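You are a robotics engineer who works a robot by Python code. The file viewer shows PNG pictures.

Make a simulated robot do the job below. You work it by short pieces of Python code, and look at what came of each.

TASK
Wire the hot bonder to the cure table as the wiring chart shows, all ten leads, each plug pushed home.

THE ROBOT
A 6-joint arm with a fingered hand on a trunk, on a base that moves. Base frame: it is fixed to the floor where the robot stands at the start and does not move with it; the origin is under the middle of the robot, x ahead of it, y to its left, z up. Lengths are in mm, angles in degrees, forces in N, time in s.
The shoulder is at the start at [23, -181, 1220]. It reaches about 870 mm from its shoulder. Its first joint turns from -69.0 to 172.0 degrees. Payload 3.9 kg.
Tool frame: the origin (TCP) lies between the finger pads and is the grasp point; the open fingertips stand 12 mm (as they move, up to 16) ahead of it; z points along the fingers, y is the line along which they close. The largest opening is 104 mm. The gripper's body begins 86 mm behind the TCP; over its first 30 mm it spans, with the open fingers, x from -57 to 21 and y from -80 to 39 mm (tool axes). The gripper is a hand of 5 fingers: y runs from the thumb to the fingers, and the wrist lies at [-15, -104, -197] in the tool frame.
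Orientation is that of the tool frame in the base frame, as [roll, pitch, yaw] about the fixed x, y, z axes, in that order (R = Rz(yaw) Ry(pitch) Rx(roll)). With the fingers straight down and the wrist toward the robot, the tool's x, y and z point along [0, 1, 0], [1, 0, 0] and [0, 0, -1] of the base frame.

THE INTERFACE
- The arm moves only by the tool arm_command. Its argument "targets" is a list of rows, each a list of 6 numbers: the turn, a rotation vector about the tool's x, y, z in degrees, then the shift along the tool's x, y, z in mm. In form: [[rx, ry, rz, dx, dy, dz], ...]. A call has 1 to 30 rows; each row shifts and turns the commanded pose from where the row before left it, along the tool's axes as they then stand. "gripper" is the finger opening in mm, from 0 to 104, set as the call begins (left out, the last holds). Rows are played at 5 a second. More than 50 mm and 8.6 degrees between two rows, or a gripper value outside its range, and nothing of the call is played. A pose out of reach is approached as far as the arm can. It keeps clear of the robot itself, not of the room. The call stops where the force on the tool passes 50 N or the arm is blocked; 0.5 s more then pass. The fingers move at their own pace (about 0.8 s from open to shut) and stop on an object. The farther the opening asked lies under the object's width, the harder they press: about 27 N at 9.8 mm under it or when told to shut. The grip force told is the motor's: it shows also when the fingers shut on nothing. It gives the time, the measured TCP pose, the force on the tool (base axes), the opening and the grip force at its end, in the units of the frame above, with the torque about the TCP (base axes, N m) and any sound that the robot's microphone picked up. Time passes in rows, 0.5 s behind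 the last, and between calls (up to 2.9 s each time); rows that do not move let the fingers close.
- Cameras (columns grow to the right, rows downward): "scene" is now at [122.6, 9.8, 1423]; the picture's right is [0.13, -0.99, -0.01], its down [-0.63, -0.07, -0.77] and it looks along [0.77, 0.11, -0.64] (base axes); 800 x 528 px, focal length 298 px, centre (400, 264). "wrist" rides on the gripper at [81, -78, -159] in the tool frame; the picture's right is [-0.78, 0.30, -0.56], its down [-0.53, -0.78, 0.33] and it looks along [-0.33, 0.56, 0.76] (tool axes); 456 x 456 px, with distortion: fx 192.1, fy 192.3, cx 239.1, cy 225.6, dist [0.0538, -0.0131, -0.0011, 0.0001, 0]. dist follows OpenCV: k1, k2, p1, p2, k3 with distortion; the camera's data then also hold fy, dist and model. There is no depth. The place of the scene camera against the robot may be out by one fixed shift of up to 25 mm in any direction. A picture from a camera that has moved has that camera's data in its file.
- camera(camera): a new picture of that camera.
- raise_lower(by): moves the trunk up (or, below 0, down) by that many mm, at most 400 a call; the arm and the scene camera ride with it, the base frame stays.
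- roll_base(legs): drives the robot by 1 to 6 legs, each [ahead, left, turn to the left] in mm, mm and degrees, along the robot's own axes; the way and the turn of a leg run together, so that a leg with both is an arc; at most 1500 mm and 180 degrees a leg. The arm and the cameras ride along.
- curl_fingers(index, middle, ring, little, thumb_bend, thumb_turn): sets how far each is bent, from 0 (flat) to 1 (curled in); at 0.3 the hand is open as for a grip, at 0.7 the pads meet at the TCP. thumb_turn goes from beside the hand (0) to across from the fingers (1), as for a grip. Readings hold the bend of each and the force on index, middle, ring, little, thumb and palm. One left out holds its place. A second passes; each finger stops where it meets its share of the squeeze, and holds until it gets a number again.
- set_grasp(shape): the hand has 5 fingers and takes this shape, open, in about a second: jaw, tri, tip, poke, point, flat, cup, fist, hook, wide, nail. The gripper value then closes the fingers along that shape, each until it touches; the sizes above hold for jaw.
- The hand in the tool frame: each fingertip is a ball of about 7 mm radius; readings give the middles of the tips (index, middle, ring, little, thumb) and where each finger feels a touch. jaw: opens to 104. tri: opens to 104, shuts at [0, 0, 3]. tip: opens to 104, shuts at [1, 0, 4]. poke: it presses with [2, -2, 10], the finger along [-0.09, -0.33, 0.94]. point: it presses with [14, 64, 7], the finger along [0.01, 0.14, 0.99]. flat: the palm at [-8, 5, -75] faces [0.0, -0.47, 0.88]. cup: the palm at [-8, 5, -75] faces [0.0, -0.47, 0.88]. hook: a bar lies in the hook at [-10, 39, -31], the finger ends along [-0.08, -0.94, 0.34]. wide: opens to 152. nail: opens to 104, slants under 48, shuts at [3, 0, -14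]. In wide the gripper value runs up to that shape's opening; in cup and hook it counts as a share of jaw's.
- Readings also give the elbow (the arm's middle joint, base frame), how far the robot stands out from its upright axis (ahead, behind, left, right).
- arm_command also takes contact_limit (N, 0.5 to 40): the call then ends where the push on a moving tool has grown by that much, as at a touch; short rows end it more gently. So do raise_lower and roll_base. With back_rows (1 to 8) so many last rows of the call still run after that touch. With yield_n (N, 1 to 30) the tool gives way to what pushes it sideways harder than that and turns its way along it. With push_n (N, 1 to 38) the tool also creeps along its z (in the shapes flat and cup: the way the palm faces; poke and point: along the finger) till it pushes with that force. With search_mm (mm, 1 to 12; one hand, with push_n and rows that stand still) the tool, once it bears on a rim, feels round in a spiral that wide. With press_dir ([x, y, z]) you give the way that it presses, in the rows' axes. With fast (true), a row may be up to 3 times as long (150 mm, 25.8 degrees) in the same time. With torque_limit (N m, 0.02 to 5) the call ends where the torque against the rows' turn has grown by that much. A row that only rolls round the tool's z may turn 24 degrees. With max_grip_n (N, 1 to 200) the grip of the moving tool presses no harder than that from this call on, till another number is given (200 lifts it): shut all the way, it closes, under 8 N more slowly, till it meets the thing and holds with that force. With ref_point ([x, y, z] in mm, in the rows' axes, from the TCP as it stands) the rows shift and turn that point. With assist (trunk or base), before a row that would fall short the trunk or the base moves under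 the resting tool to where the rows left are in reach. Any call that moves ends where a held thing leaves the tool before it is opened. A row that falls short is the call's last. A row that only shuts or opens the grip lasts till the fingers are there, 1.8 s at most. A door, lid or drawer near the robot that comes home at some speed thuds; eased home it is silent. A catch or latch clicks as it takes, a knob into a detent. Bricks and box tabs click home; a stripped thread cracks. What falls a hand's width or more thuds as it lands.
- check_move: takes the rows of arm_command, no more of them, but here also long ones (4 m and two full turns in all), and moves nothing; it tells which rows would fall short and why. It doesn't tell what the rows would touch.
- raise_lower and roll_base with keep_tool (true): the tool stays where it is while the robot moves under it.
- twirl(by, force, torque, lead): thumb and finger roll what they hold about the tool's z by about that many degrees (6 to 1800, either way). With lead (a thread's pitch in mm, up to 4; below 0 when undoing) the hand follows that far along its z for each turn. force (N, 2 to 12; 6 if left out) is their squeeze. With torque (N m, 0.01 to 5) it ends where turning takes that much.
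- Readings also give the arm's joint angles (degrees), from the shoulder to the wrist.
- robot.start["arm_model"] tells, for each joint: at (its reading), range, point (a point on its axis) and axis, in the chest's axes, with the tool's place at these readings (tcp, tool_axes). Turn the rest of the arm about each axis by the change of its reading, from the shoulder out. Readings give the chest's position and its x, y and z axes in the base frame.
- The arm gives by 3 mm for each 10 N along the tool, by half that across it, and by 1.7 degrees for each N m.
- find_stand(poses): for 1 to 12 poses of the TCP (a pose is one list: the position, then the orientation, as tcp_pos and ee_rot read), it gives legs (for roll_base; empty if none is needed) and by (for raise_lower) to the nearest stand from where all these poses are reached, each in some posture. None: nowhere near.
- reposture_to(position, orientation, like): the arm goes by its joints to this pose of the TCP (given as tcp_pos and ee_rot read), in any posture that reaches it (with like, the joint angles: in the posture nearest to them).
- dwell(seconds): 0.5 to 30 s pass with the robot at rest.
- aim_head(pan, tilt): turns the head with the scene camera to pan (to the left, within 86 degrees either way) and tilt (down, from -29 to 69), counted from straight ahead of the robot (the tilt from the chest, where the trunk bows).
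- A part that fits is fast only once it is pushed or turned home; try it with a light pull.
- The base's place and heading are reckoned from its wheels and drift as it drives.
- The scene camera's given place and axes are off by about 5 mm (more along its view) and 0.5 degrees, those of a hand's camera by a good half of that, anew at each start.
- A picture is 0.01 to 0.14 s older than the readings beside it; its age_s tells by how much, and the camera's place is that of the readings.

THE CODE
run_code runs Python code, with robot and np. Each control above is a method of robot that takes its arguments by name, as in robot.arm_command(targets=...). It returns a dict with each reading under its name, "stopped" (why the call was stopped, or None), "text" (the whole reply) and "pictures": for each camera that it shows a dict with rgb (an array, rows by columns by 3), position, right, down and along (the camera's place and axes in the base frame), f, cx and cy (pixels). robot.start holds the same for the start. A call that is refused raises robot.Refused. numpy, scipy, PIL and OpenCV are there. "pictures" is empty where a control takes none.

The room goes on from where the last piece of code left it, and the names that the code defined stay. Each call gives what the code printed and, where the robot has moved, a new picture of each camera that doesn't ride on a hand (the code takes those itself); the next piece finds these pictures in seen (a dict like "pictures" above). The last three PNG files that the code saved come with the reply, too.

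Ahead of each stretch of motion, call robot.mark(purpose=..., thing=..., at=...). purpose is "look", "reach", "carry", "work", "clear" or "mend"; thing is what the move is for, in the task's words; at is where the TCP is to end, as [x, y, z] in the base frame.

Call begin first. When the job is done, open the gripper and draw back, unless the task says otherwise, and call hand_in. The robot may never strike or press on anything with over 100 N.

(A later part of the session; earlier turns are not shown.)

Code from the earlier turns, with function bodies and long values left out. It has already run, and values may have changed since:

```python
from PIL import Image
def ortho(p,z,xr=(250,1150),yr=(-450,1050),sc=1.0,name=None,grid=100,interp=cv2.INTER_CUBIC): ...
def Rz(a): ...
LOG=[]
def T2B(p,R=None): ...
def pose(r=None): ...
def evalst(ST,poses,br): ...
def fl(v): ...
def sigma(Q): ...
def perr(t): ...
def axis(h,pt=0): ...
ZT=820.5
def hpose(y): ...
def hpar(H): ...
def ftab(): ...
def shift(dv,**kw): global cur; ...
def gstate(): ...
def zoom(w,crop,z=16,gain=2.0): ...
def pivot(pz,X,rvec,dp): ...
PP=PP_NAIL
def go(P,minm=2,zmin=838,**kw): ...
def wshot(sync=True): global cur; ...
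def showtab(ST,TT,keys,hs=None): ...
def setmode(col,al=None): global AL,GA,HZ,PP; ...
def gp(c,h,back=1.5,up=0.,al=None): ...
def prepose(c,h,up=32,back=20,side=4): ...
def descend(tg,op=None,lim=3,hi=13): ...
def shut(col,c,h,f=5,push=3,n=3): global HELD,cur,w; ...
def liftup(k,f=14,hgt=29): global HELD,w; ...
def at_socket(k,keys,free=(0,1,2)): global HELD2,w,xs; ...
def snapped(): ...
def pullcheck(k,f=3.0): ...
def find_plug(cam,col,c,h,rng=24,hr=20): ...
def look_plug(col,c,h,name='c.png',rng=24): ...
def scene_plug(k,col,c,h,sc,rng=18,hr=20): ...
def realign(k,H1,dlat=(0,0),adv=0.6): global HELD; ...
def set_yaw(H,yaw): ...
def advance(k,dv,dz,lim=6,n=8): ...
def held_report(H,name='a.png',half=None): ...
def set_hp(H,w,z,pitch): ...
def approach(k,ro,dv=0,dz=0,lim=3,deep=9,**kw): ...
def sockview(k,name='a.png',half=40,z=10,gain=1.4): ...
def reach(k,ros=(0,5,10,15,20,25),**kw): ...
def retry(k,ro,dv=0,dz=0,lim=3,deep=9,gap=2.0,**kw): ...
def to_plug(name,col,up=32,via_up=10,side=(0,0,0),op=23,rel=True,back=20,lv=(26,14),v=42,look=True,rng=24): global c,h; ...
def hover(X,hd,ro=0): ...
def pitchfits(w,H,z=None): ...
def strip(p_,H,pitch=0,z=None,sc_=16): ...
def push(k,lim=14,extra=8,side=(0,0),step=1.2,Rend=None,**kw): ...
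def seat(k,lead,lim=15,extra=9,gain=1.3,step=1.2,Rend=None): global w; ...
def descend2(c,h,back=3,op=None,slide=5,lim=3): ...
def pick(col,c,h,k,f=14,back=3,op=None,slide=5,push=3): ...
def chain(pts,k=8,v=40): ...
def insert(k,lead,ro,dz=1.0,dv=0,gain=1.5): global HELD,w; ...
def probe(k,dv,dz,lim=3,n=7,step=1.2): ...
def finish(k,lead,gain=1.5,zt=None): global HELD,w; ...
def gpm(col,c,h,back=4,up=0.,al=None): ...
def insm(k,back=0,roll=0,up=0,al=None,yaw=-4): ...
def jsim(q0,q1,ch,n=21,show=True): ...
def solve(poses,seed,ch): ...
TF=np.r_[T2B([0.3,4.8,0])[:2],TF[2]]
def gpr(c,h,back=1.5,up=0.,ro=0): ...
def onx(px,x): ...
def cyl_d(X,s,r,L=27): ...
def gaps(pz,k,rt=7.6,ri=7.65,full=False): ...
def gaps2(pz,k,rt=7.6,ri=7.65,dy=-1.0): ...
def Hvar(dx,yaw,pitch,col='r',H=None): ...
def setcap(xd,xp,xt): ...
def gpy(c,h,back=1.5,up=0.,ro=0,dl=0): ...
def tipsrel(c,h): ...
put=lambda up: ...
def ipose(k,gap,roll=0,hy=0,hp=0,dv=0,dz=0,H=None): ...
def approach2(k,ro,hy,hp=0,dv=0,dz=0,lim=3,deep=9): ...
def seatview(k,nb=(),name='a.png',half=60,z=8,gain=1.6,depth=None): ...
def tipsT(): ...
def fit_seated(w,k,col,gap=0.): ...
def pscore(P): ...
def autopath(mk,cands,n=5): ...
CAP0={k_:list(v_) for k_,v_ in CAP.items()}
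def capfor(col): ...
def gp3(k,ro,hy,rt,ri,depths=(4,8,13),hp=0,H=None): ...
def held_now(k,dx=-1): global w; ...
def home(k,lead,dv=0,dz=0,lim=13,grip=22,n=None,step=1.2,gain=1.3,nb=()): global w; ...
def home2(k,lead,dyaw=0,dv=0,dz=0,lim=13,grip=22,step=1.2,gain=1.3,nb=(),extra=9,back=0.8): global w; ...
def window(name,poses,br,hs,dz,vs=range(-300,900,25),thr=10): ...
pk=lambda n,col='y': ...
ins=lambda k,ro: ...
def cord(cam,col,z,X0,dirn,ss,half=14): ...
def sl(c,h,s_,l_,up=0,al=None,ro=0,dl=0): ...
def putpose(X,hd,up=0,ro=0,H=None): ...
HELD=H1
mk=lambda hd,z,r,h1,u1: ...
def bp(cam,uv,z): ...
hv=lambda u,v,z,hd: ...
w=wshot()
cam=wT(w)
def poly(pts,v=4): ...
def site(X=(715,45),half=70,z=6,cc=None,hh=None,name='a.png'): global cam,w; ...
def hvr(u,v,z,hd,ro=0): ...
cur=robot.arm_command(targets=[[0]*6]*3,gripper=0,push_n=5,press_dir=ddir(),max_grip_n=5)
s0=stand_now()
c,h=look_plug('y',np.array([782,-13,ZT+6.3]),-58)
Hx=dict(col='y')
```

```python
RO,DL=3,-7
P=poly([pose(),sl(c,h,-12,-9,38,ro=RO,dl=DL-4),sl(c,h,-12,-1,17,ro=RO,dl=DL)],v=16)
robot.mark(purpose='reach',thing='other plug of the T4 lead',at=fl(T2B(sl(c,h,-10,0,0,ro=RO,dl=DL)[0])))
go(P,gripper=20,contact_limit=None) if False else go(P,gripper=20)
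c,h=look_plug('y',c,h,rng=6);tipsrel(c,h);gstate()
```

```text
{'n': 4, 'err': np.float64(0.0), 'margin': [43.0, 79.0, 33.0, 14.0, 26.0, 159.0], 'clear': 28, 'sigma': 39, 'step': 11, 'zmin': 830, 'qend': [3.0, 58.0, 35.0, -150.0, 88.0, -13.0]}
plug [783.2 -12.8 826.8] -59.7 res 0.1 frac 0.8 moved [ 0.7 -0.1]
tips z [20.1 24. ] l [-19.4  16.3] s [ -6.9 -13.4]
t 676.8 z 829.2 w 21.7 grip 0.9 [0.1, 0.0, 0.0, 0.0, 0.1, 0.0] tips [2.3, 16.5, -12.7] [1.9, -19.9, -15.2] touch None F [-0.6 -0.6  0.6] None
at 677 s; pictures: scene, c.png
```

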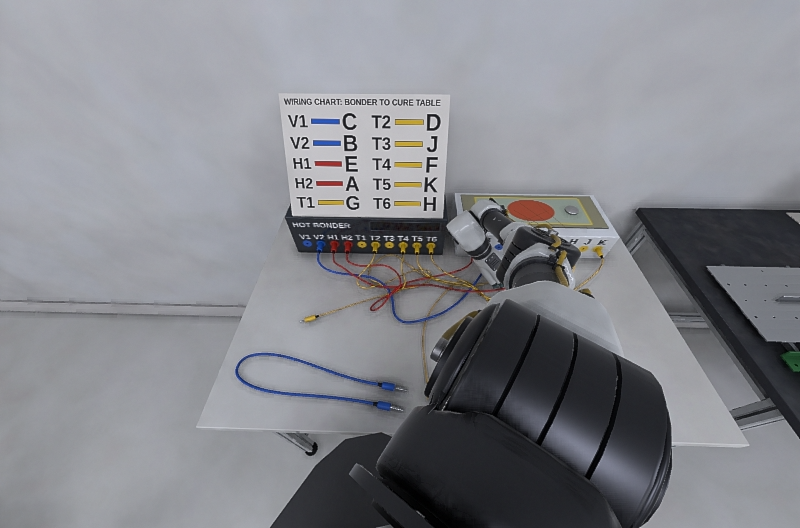

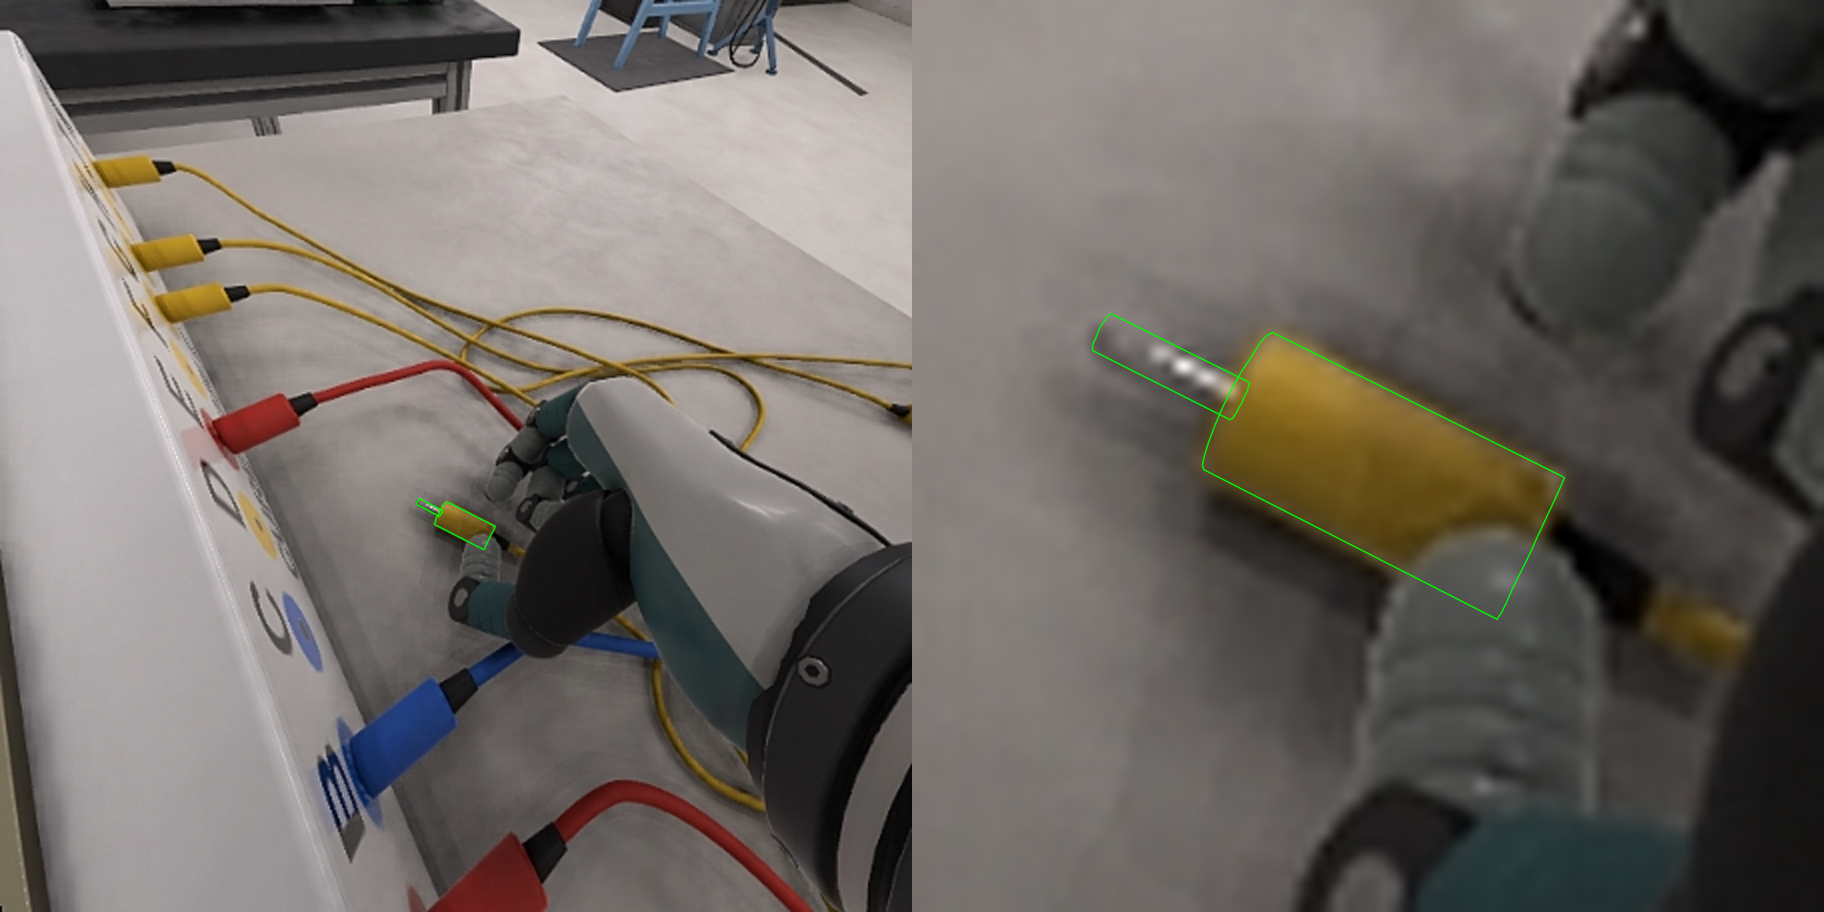

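```python
DL=-8
P=[sl(c,h,-10.5,0.7,u_,ro=RO-0.5,dl=DL) for u_ in (11,7,4.5,2.7,1.2,-0.2,-1.6,-3,-4.4)]
go(P,zmin=815,contact_limit=3);tipsrel(c,h);gstate();site(c[:2],40,10)
```

```text
{'n': 9, 'err': np.float64(0.0), 'margin': [73.0, 78.0, 19.0, 5.0, 29.0, 155.0], 'clear': 18, 'sigma': 22, 'step': 7, 'zmin': 809, 'qend': [13.0, 55.0, 21.0, -159.0, 82.0, -17.0]}
STOP stopped in row 3: the force on the tool changed by as much as was asked; the commanded pose now lies on the row's line, as far along as the tool got
tips z [16.7 19.2] l [-15.3  17.8] s [-10.  -15.6]
t 678.1 z 824.5 w 19.5 grip 0.2 [0.0, 0.1, 0.0, 0.0, 0.0, 0.0] tips [2.6, 16.7, -13.8] [2.3, -17.0, -15.1] touch None F [-2.5 -2.2  3.2] stopped in row 3: the force on the tool changed by as much as was asked; the commanded pose now lies on the row's line, as far along as the tool got
at 678 s; pictures: scene, a.png
```

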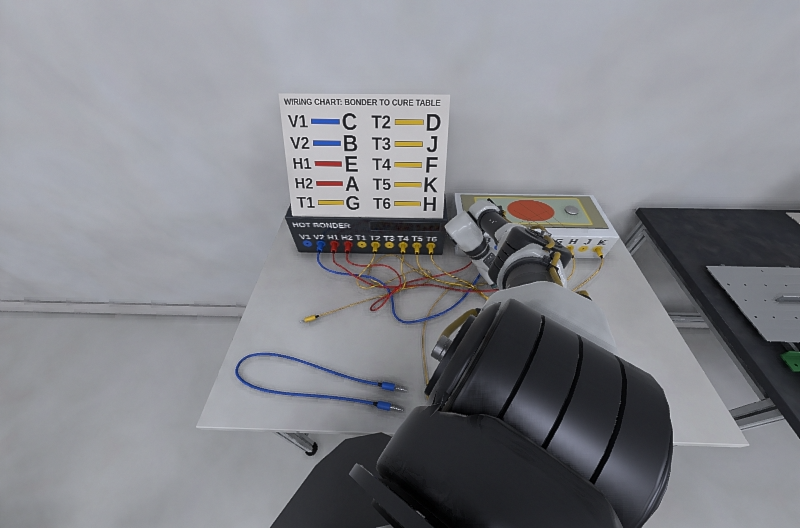

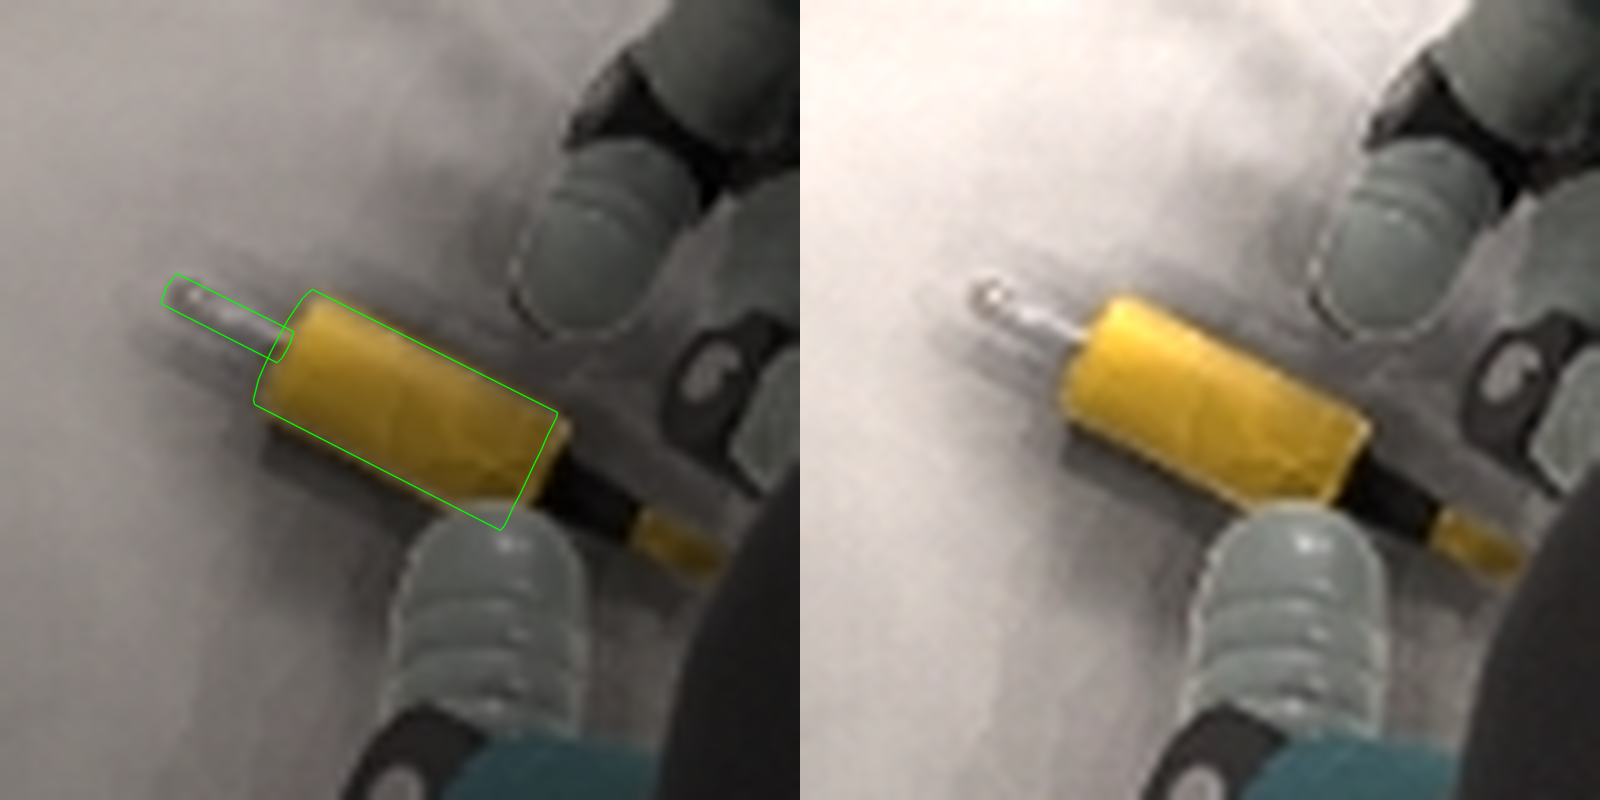

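```python
print(perr(sl(c,h,-10.5,0.7,11,ro=RO-0.5,dl=DL)),cur['moment'],cur['joint angles'])
Image.fromarray(zoom(w,(130,170,380,420),4,1.4)).save('a.png')
p,R=pose()
for a_,b_,r_ in CAP0['t']: print((p+R@np.array(a_)+R@[0,-3.5,0]-[0,0,ZT]).round(1),(p+R@np.array(b_)+R@[0,-2,0]-[0,0,ZT]).round(1),r_)
print(np.cross(R@np.array([0,-42,-52.])/1000,ftab()), Rz(-TF[2])@np.array(cur['moment']))
```

```text
(array([-1. ,  1.1,  0.4]), array([0.2, 0. , 0.2])) [0.2, -0.1, 0.12] [4.2, 57.9, 0.0, 33.6, -151.1, 87.9, -13.0]
[789.8   9.   18.6] [800.2  24.1  25.1] 8
[801.3  25.   25.1] [797.8  46.2  63.5] 9.5
[ 0.24 -0.17  0.07] [ 0.17 -0.14  0.12]
at 678 s; pictures: a.png
```

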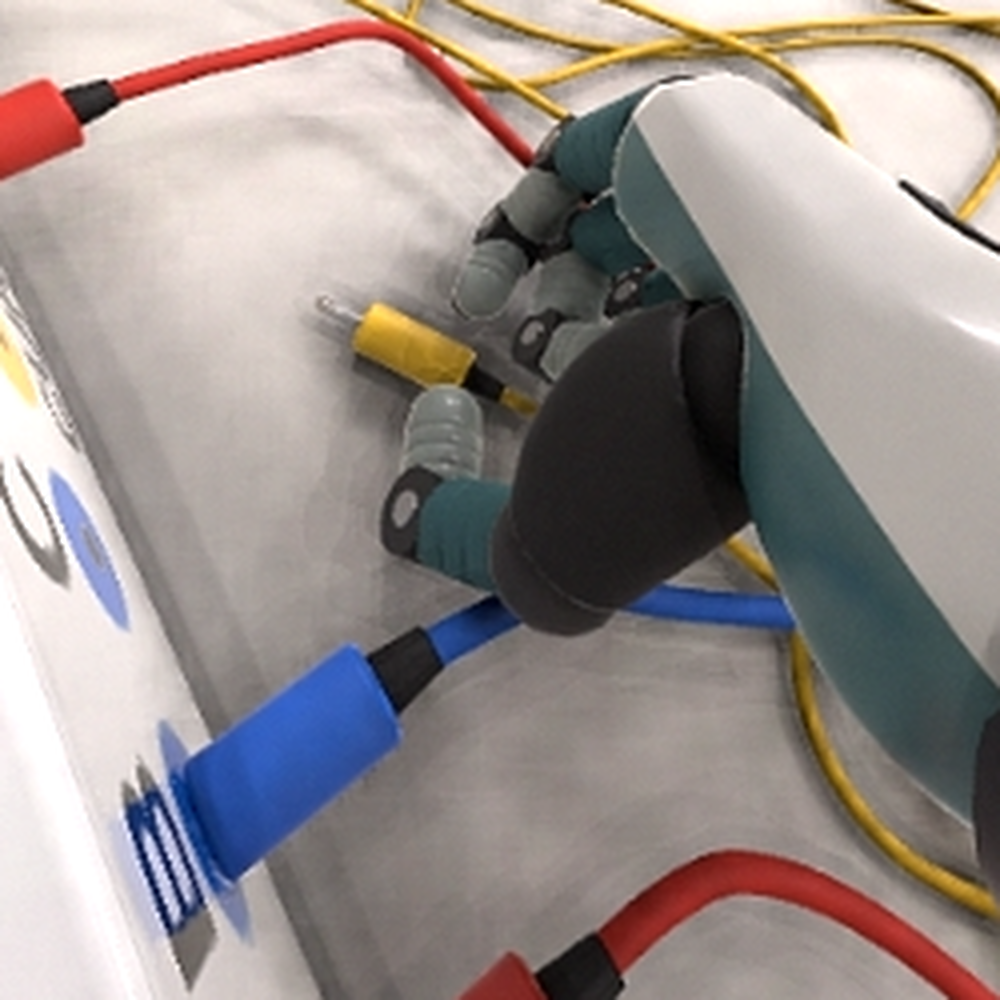

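```python
P=[sl(c,h,-7,-1.3,u_,ro=RO,dl=DL) for u_ in (10.5,7.5,5,3,1.2,-0.2,-1.6,-3,-4.2)]
go(P,zmin=815,contact_limit=5,gripper=16.5);tipsrel(c,h);gstate();site(c[:2],40,10)
```

```text
{'n': 9, 'err': np.float64(0.0), 'margin': [72.0, 78.0, 22.0, 7.0, 29.0, 156.0], 'clear': 21, 'sigma': 26, 'step': 3, 'zmin': 809, 'qend': [11.0, 55.0, 24.0, -157.0, 82.0, -16.0]}
STOP stopped in row 7: the force on the tool changed by as much as was asked; the commanded pose now lies on the row's line, as far along as the tool got
tips z [11.3 14.2] l [-14.1  18.1] s [-4.4 -9.1]
t 680.0 z 818.3 w 18.1 grip 0.1 [0.0, 0.1, 0.0, 0.0, 0.0, 0.0] tips [3.3, 16.3, -14.6] [3.5, -16.4, -15.6] touch None F [-0.3 -0.4  5.4] stopped in row 7: the force on the tool changed by as much as was asked; the commanded pose now lies on the row's line, as far along as the tool got
at 680 s; pictures: scene, a.png
```

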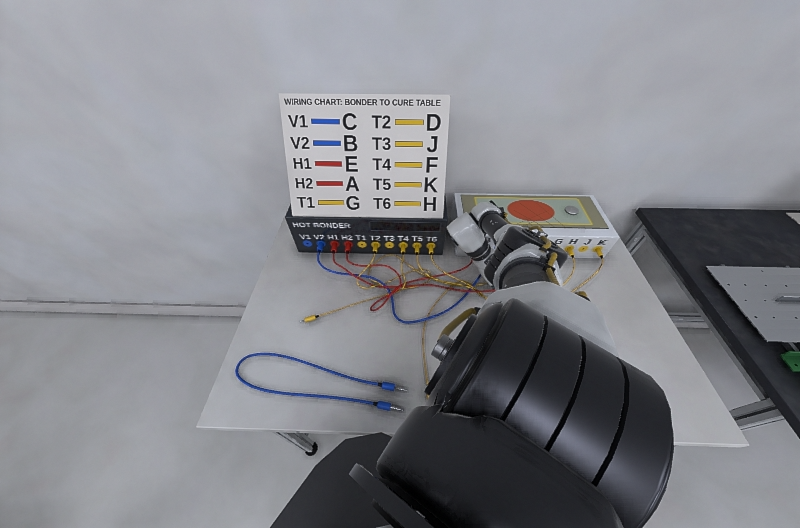

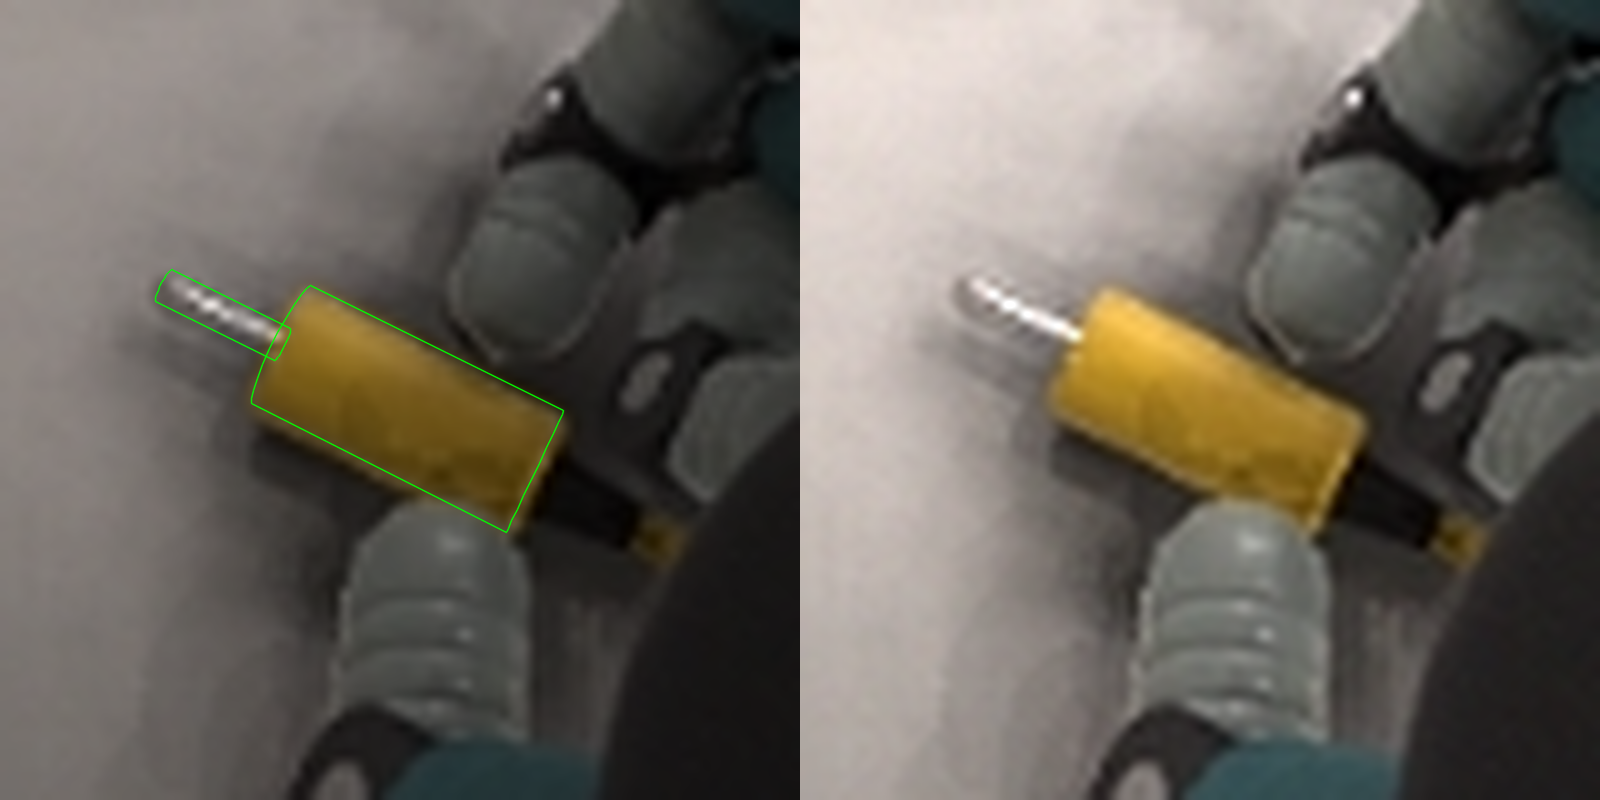

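```python
cur=robot.dwell(seconds=0.5);F=ftab();M=Rz(-TF[2])@np.array(cur['moment']);print(F,M,cur['finger forces'])
p,R=pose();r0=np.cross(F,M)/(F@F)*1000;print('line of action',[(p+r0+F/np.linalg.norm(F)*t-[0,0,ZT]).round().tolist() for t in (0,15,40)])
print(p-[0,0,ZT]);print(tipsT()-[0,0,ZT])
w=wshot();Image.fromarray(zoom(w,(130,150,400,420),4,1.4)).save('a.png')
print([l for l in LOG[-400:] if False]);print(HZ,PP)
```

```text
[-0.28 -0.36  5.4 ] [ 0.29 -0.08  0.01] [0.0, 0.0, 0.1, 0.0, 0.0, 0.1]
line of action [[799.0, 44.0, 2.0], [798.0, 43.0, 17.0], [797.0, 42.0, 42.0]]
[784.25  -9.    -2.2 ]
[[768.38 -16.51  11.28]
 [793.84   3.83  14.17]]
[]
7.0 [  2.5   0.  -14.7]
at 680 s; pictures: scene, a.png
```

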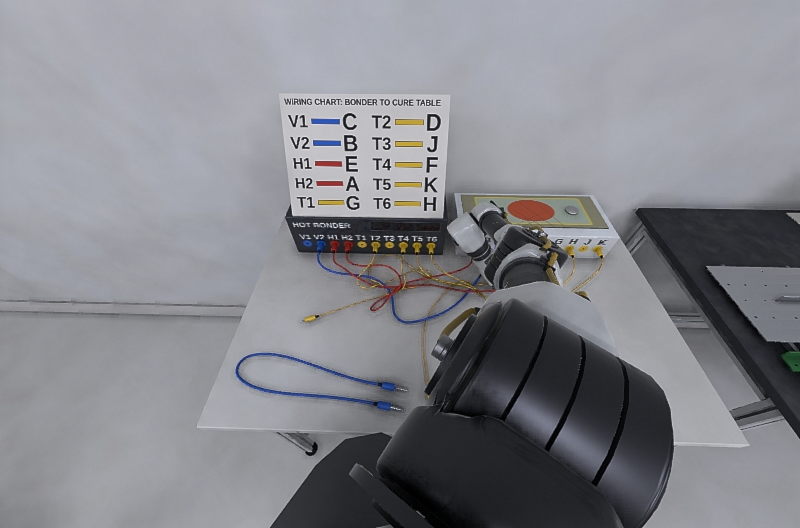

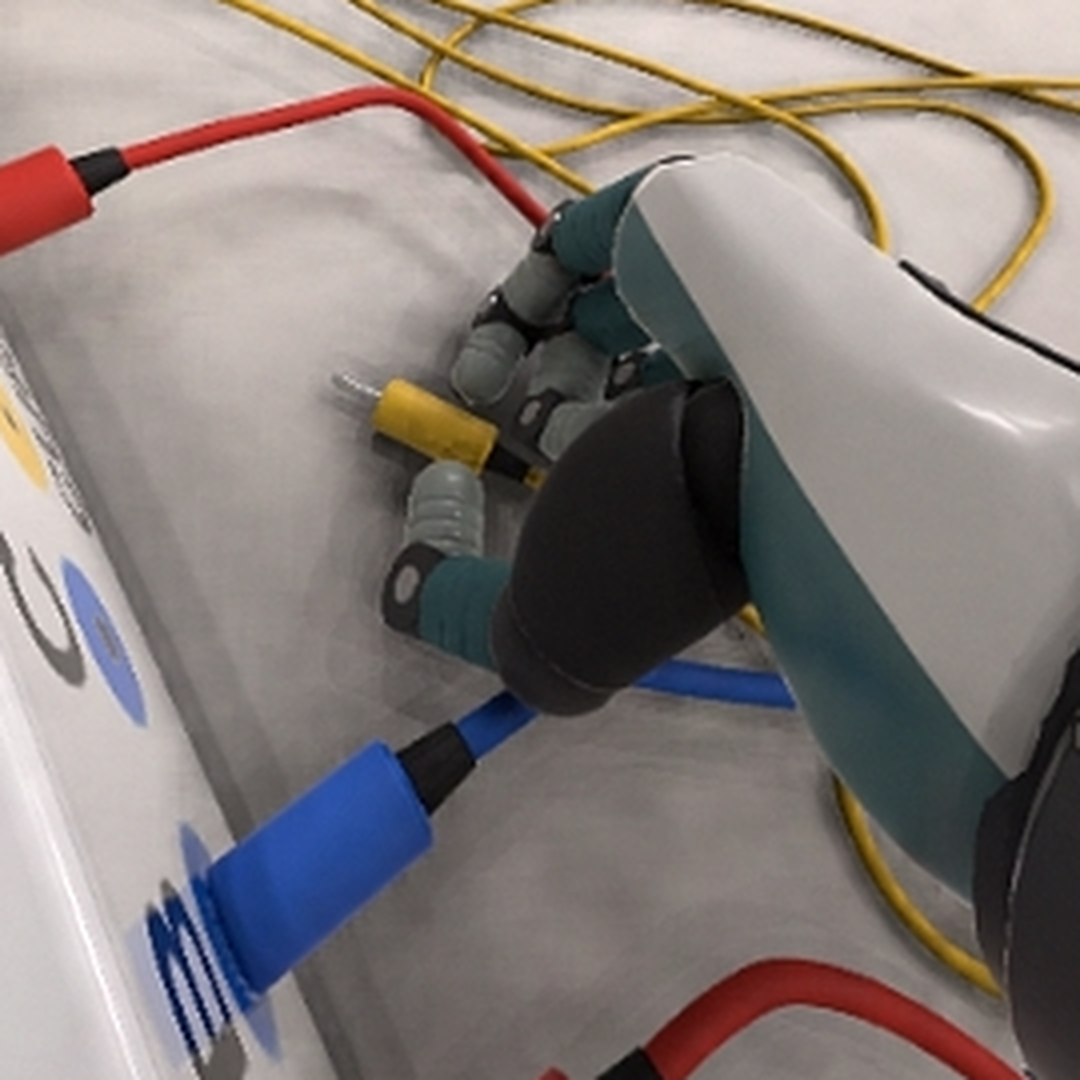

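```python
rt=axis(h-90+8);fw=axis(h+8)
shift([2.6*rt+0.3*fw+[0,0,-0.2],2.6*rt+0.3*fw+[0,0,-1.4],2.6*rt+[0,0,-1.2],2.6*rt+[0,0,-0.8],1.2*rt+[0,0,-0.5]],contact_limit=7);tipsrel(c,h);gstate()
F=ftab();M=Rz(-TF[2])@np.array(cur['moment']);p,R=pose();r0=np.cross(F,M)/(F@F)*1000;print(M,'line of action',[(p+r0+F/np.linalg.norm(F)*t-[0,0,ZT]).round().tolist() for t in (0,40)])
site(c[:2],40,10)
```

```text
tips z [6.9 8.4] l [-24.9   3.3] s [-1.2 -7.5]
t 682.0 z 814.3 w 16.1 grip 0.0 [3.4, 0.1, 0.1, 0.0, 0.1, 0.0] tips [3.6, 13.9, -13.7] [1.6, -15.0, -14.9] touch [[-2.1, 17.4, -9.0], None, None, None, None] F [0.7 1.5 4.1] None
[-0.04  0.06 -0.05] line of action [[758.0, -24.0, -1.0], [764.0, -11.0, 36.0]]
at 682 s; pictures: scene, a.png
```

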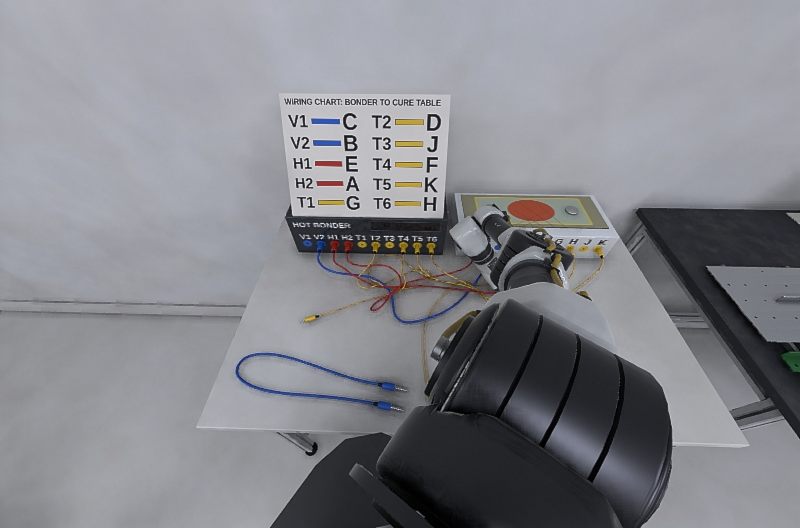

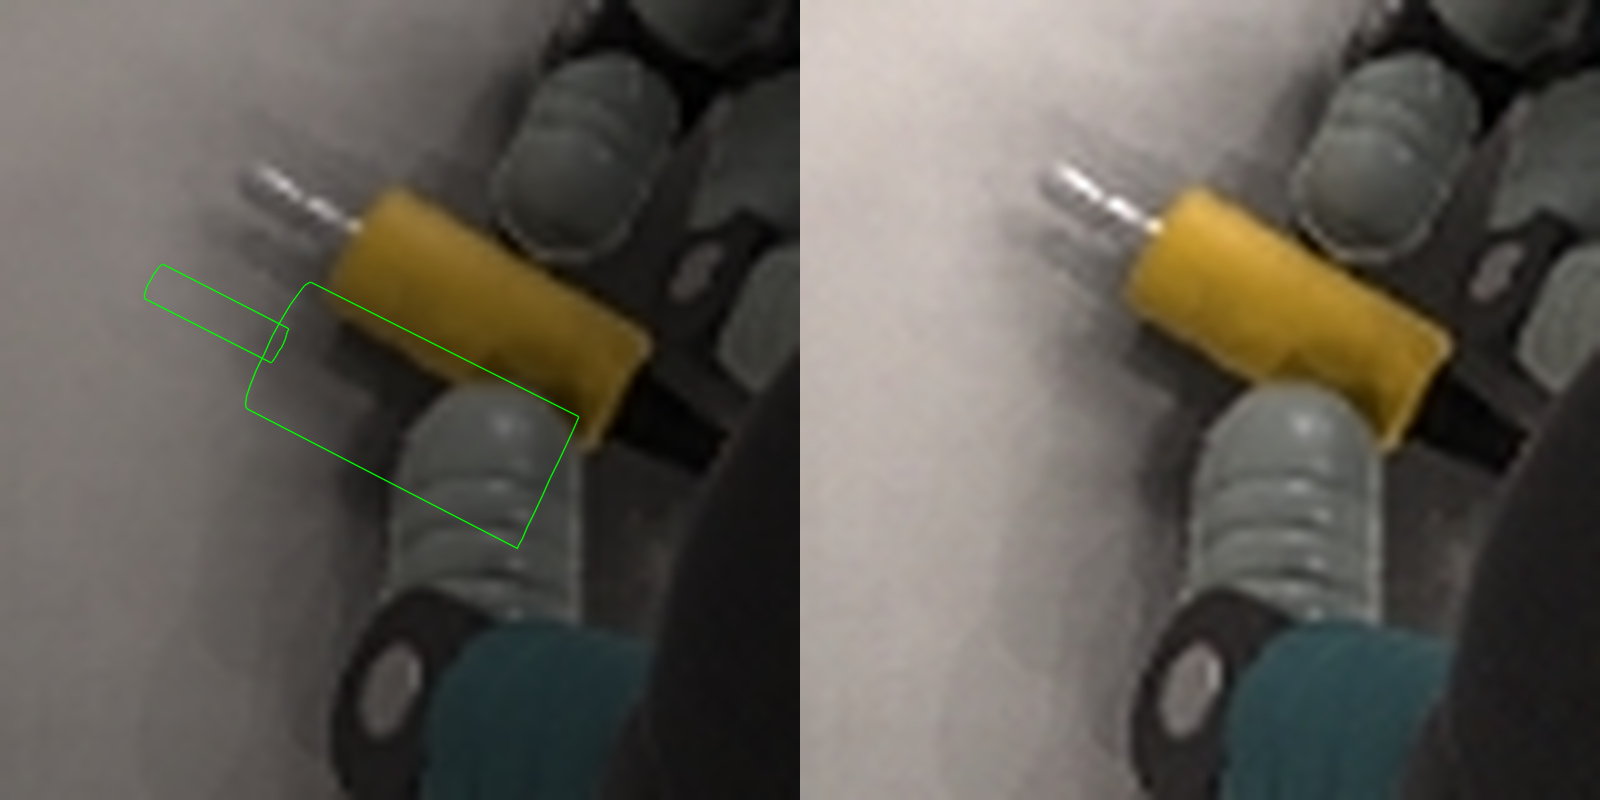

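```python
c,h=look_plug('y',c+11*axis(h-90),h-3,rng=6);tipsrel(c,h)
X=tipsT();smid=((X-c)@axis(h)).mean();print(smid)
d=-8.6-smid;rt=axis(h-90)
shift([0.5*d*axis(h)+0.7*rt+[0,0,0.9],0.5*d*axis(h)+0.7*rt+[0,0,-0.2]],contact_limit=7);tipsrel(c,h);gstate()
c,h=look_plug('y',c+1.4*rt,h,rng=3);tipsrel(c,h)
```

```text
plug [772.2 -16.4 826.8] -64.4 res 0.13 frac 0.92 moved [-1.4  2. ]
tips z [6.6 8.2] l [-14.2  13.4] s [ 1.9 -6.7]
-2.3552589239368036
tips z [ 8.2 10.6] l [-16.4  14.6] s [ -3.5 -11.4]
t 682.9 z 815.2 w 16.7 grip 0.1 [3.9, 0.0, 0.0, 0.0, 0.1, 0.0] tips [3.7, 16.0, -14.2] [3.3, -16.0, -15.4] touch [[-3.0, 19.0, -8.5], None, None, None, None] F [ 1.2 -1.6  3.5] None
plug [771.9 -17.  826.8] -65.2 res 0.09 frac 0.92 moved [ 0.9 -0. ]
tips z [ 7.7 10.2] l [-16.9  13.9] s [ -2.6 -10.9]
at 683 s; pictures: scene, c.png
```

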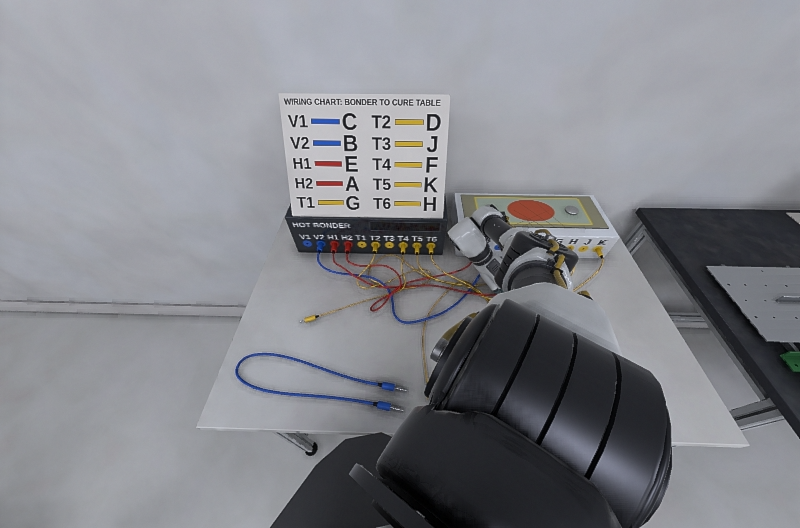

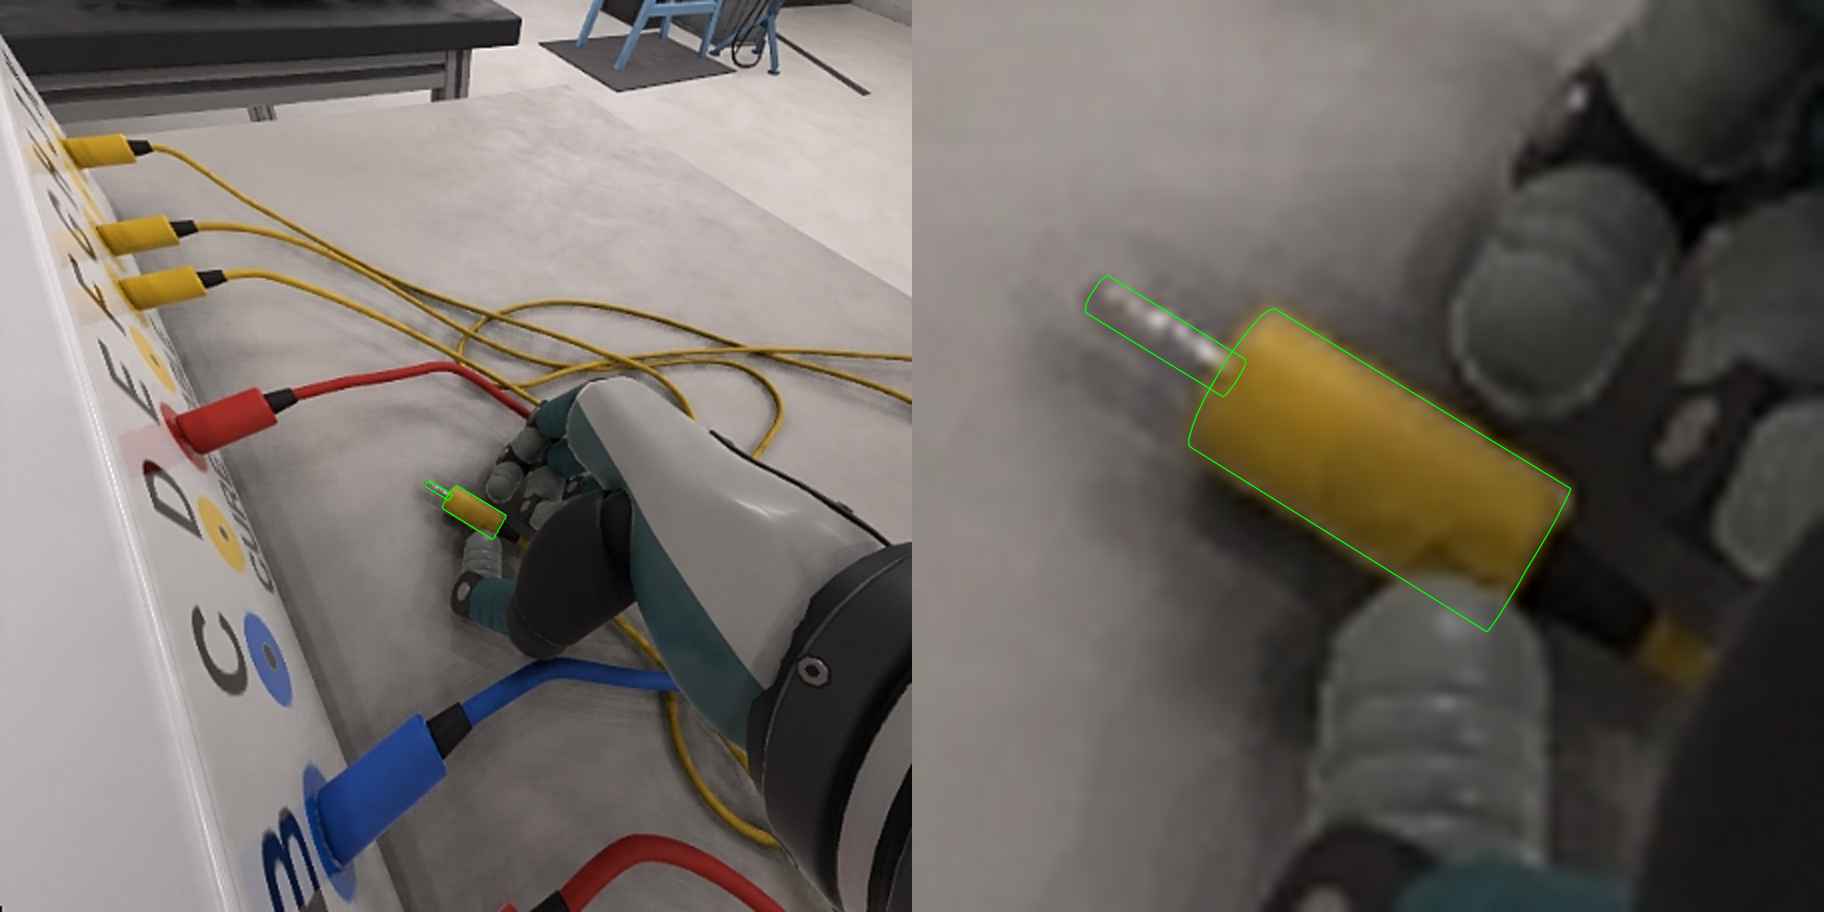

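```python
X=tipsT();a=pose()
P=[pivot(a,X[1],[0,0,-4.5*f],(-1.0*axis(h)+[0,0,0.9*(f<1)+0.1])*f) for f in (0.5,1)]
if go(P,zmin=815,contact_limit=7):
    tipsrel(c,h);shut('y',c,h)
```

```text
{'n': 2, 'err': np.float64(0.0), 'margin': [71.0, 79.0, 24.0, 11.0, 29.0, 160.0], 'clear': 23, 'sigma': 29, 'step': 6, 'zmin': 815, 'qend': [9.0, 56.0, 26.0, -153.0, 86.0, -12.0]}
tips z [ 8.6 10.1] l [-17.8  14. ] s [ -7.7 -14.7]
t 685.5 z 814.7 w 8.5 grip 5.6 [4.9, 0.0, 0.0, 0.0, 4.1, 0.1] tips [3.3, 11.0, -13.9] [1.7, -14.0, -16.4] touch [[3.7, 7.0, -11.1], None, None, None, [0.8, -7.5, -14.4]] F [-2.  -0.8  1.4] None
expected [ 7.6  0.  12.1 -9.   0.5]
held [ 5.2 -0.3 12.1 -4.5  0.5] 0.08 | pitch free [ 5.3 -0.3 12.1 -3.7  2.3] 0.08 | contacts mid [-4.   0.2 12.3]
at 685 s; pictures: scene, b.png
```

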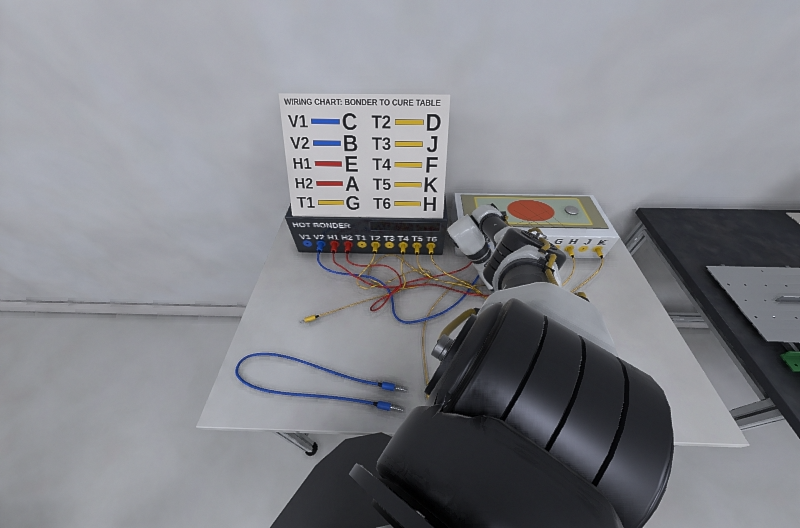

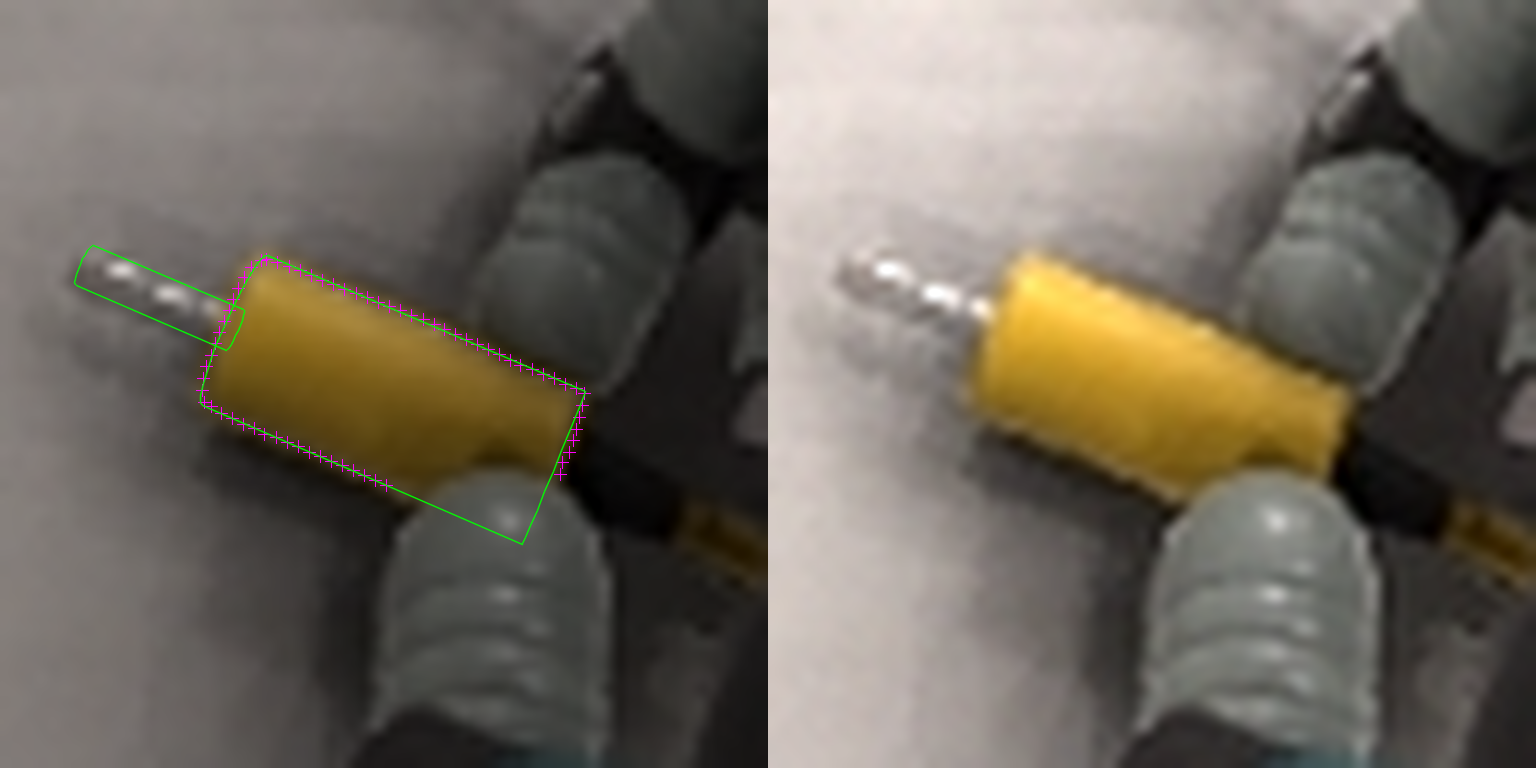

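```python
robot.mark(purpose='carry',thing='lead plug to socket F',at=fl(T2B(insm('F',40)[0])))
shift([[0,-0.5,5],[0,-3,8],[0,-5,8],[0,-6,8]],gripper=0,max_grip_n=14);gstate();HELD,w=held_report(HELD)
print(hpar(HELD))
for ro in (0,3,6):
    for hy in (2,5,8):
        ps=[ipose('F',-13,ro,hy),ipose('F',24,ro,hy)];M,QQ,CL=evalst([s0],ps,'P-')
        print(ro,hy,gp3('F',ro,hy,7.65,6.3),M[0].round(),sigma(QQ[0]).round())
```

```text
t 686.7 z 844.4 w 7.1 grip 6.3 [5.9, 0.0, 0.1, 0.0, 5.4, 0.1] tips [3.2, 9.9, -14.2] [1.9, -11.7, -14.9] touch [[3.9, 5.2, -12.6], None, None, None, [1.7, -6.2, -14.3]] F [ 0.3  1.1 -0.1] None
held [ 5.   1.  12.1 -1.1  0.5] 0.1 | pitch free [ 5.1  1.  12.1 -0.4  1.9] 0.1 | contacts mid [-3.8  0.5 13.2]
[ 4.99  1.01 12.12 -1.12  0.49]
0 2 [(4.1, 6.1), (0.6, 4.6), (-2.9, 4.0)] [22. 10.] [45. 45.]
0 5 [(6.4, 4.1), (3.1, 2.8), (-0.3, 2.6)] [22.  8.] [42. 41.]
0 8 [(8.7, 2.2), (5.6, 1.2), (2.3, 1.2)] [23.  6.] [37. 38.]
3 2 [(4.6, 4.9), (1.3, 3.2), (-1.9, 2.4)] [21.  7.] [41. 40.]
3 5 [(6.9, 2.8), (3.7, 1.3), (0.5, 1.0)] [21.  5.] [37. 35.]
3 8 [(9.2, 0.8), (6.2, -0.3), (3.0, -0.4)] [21.  4.] [33. 31.]
6 2 [(5.3, 3.8), (2.2, 1.8), (-0.7, 0.8)] [20.  5.] [37. 34.]
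6 5 [(7.5, 1.6), (4.5, -0.2), (1.5, -0.7)] [20.  3.] [33. 30.]
6 8 [(9.8, -0.5), (6.9, -2.0), (3.9, -2.1)] [19.  2.] [29. 25.]
at 687 s; pictures: scene, a.png
```

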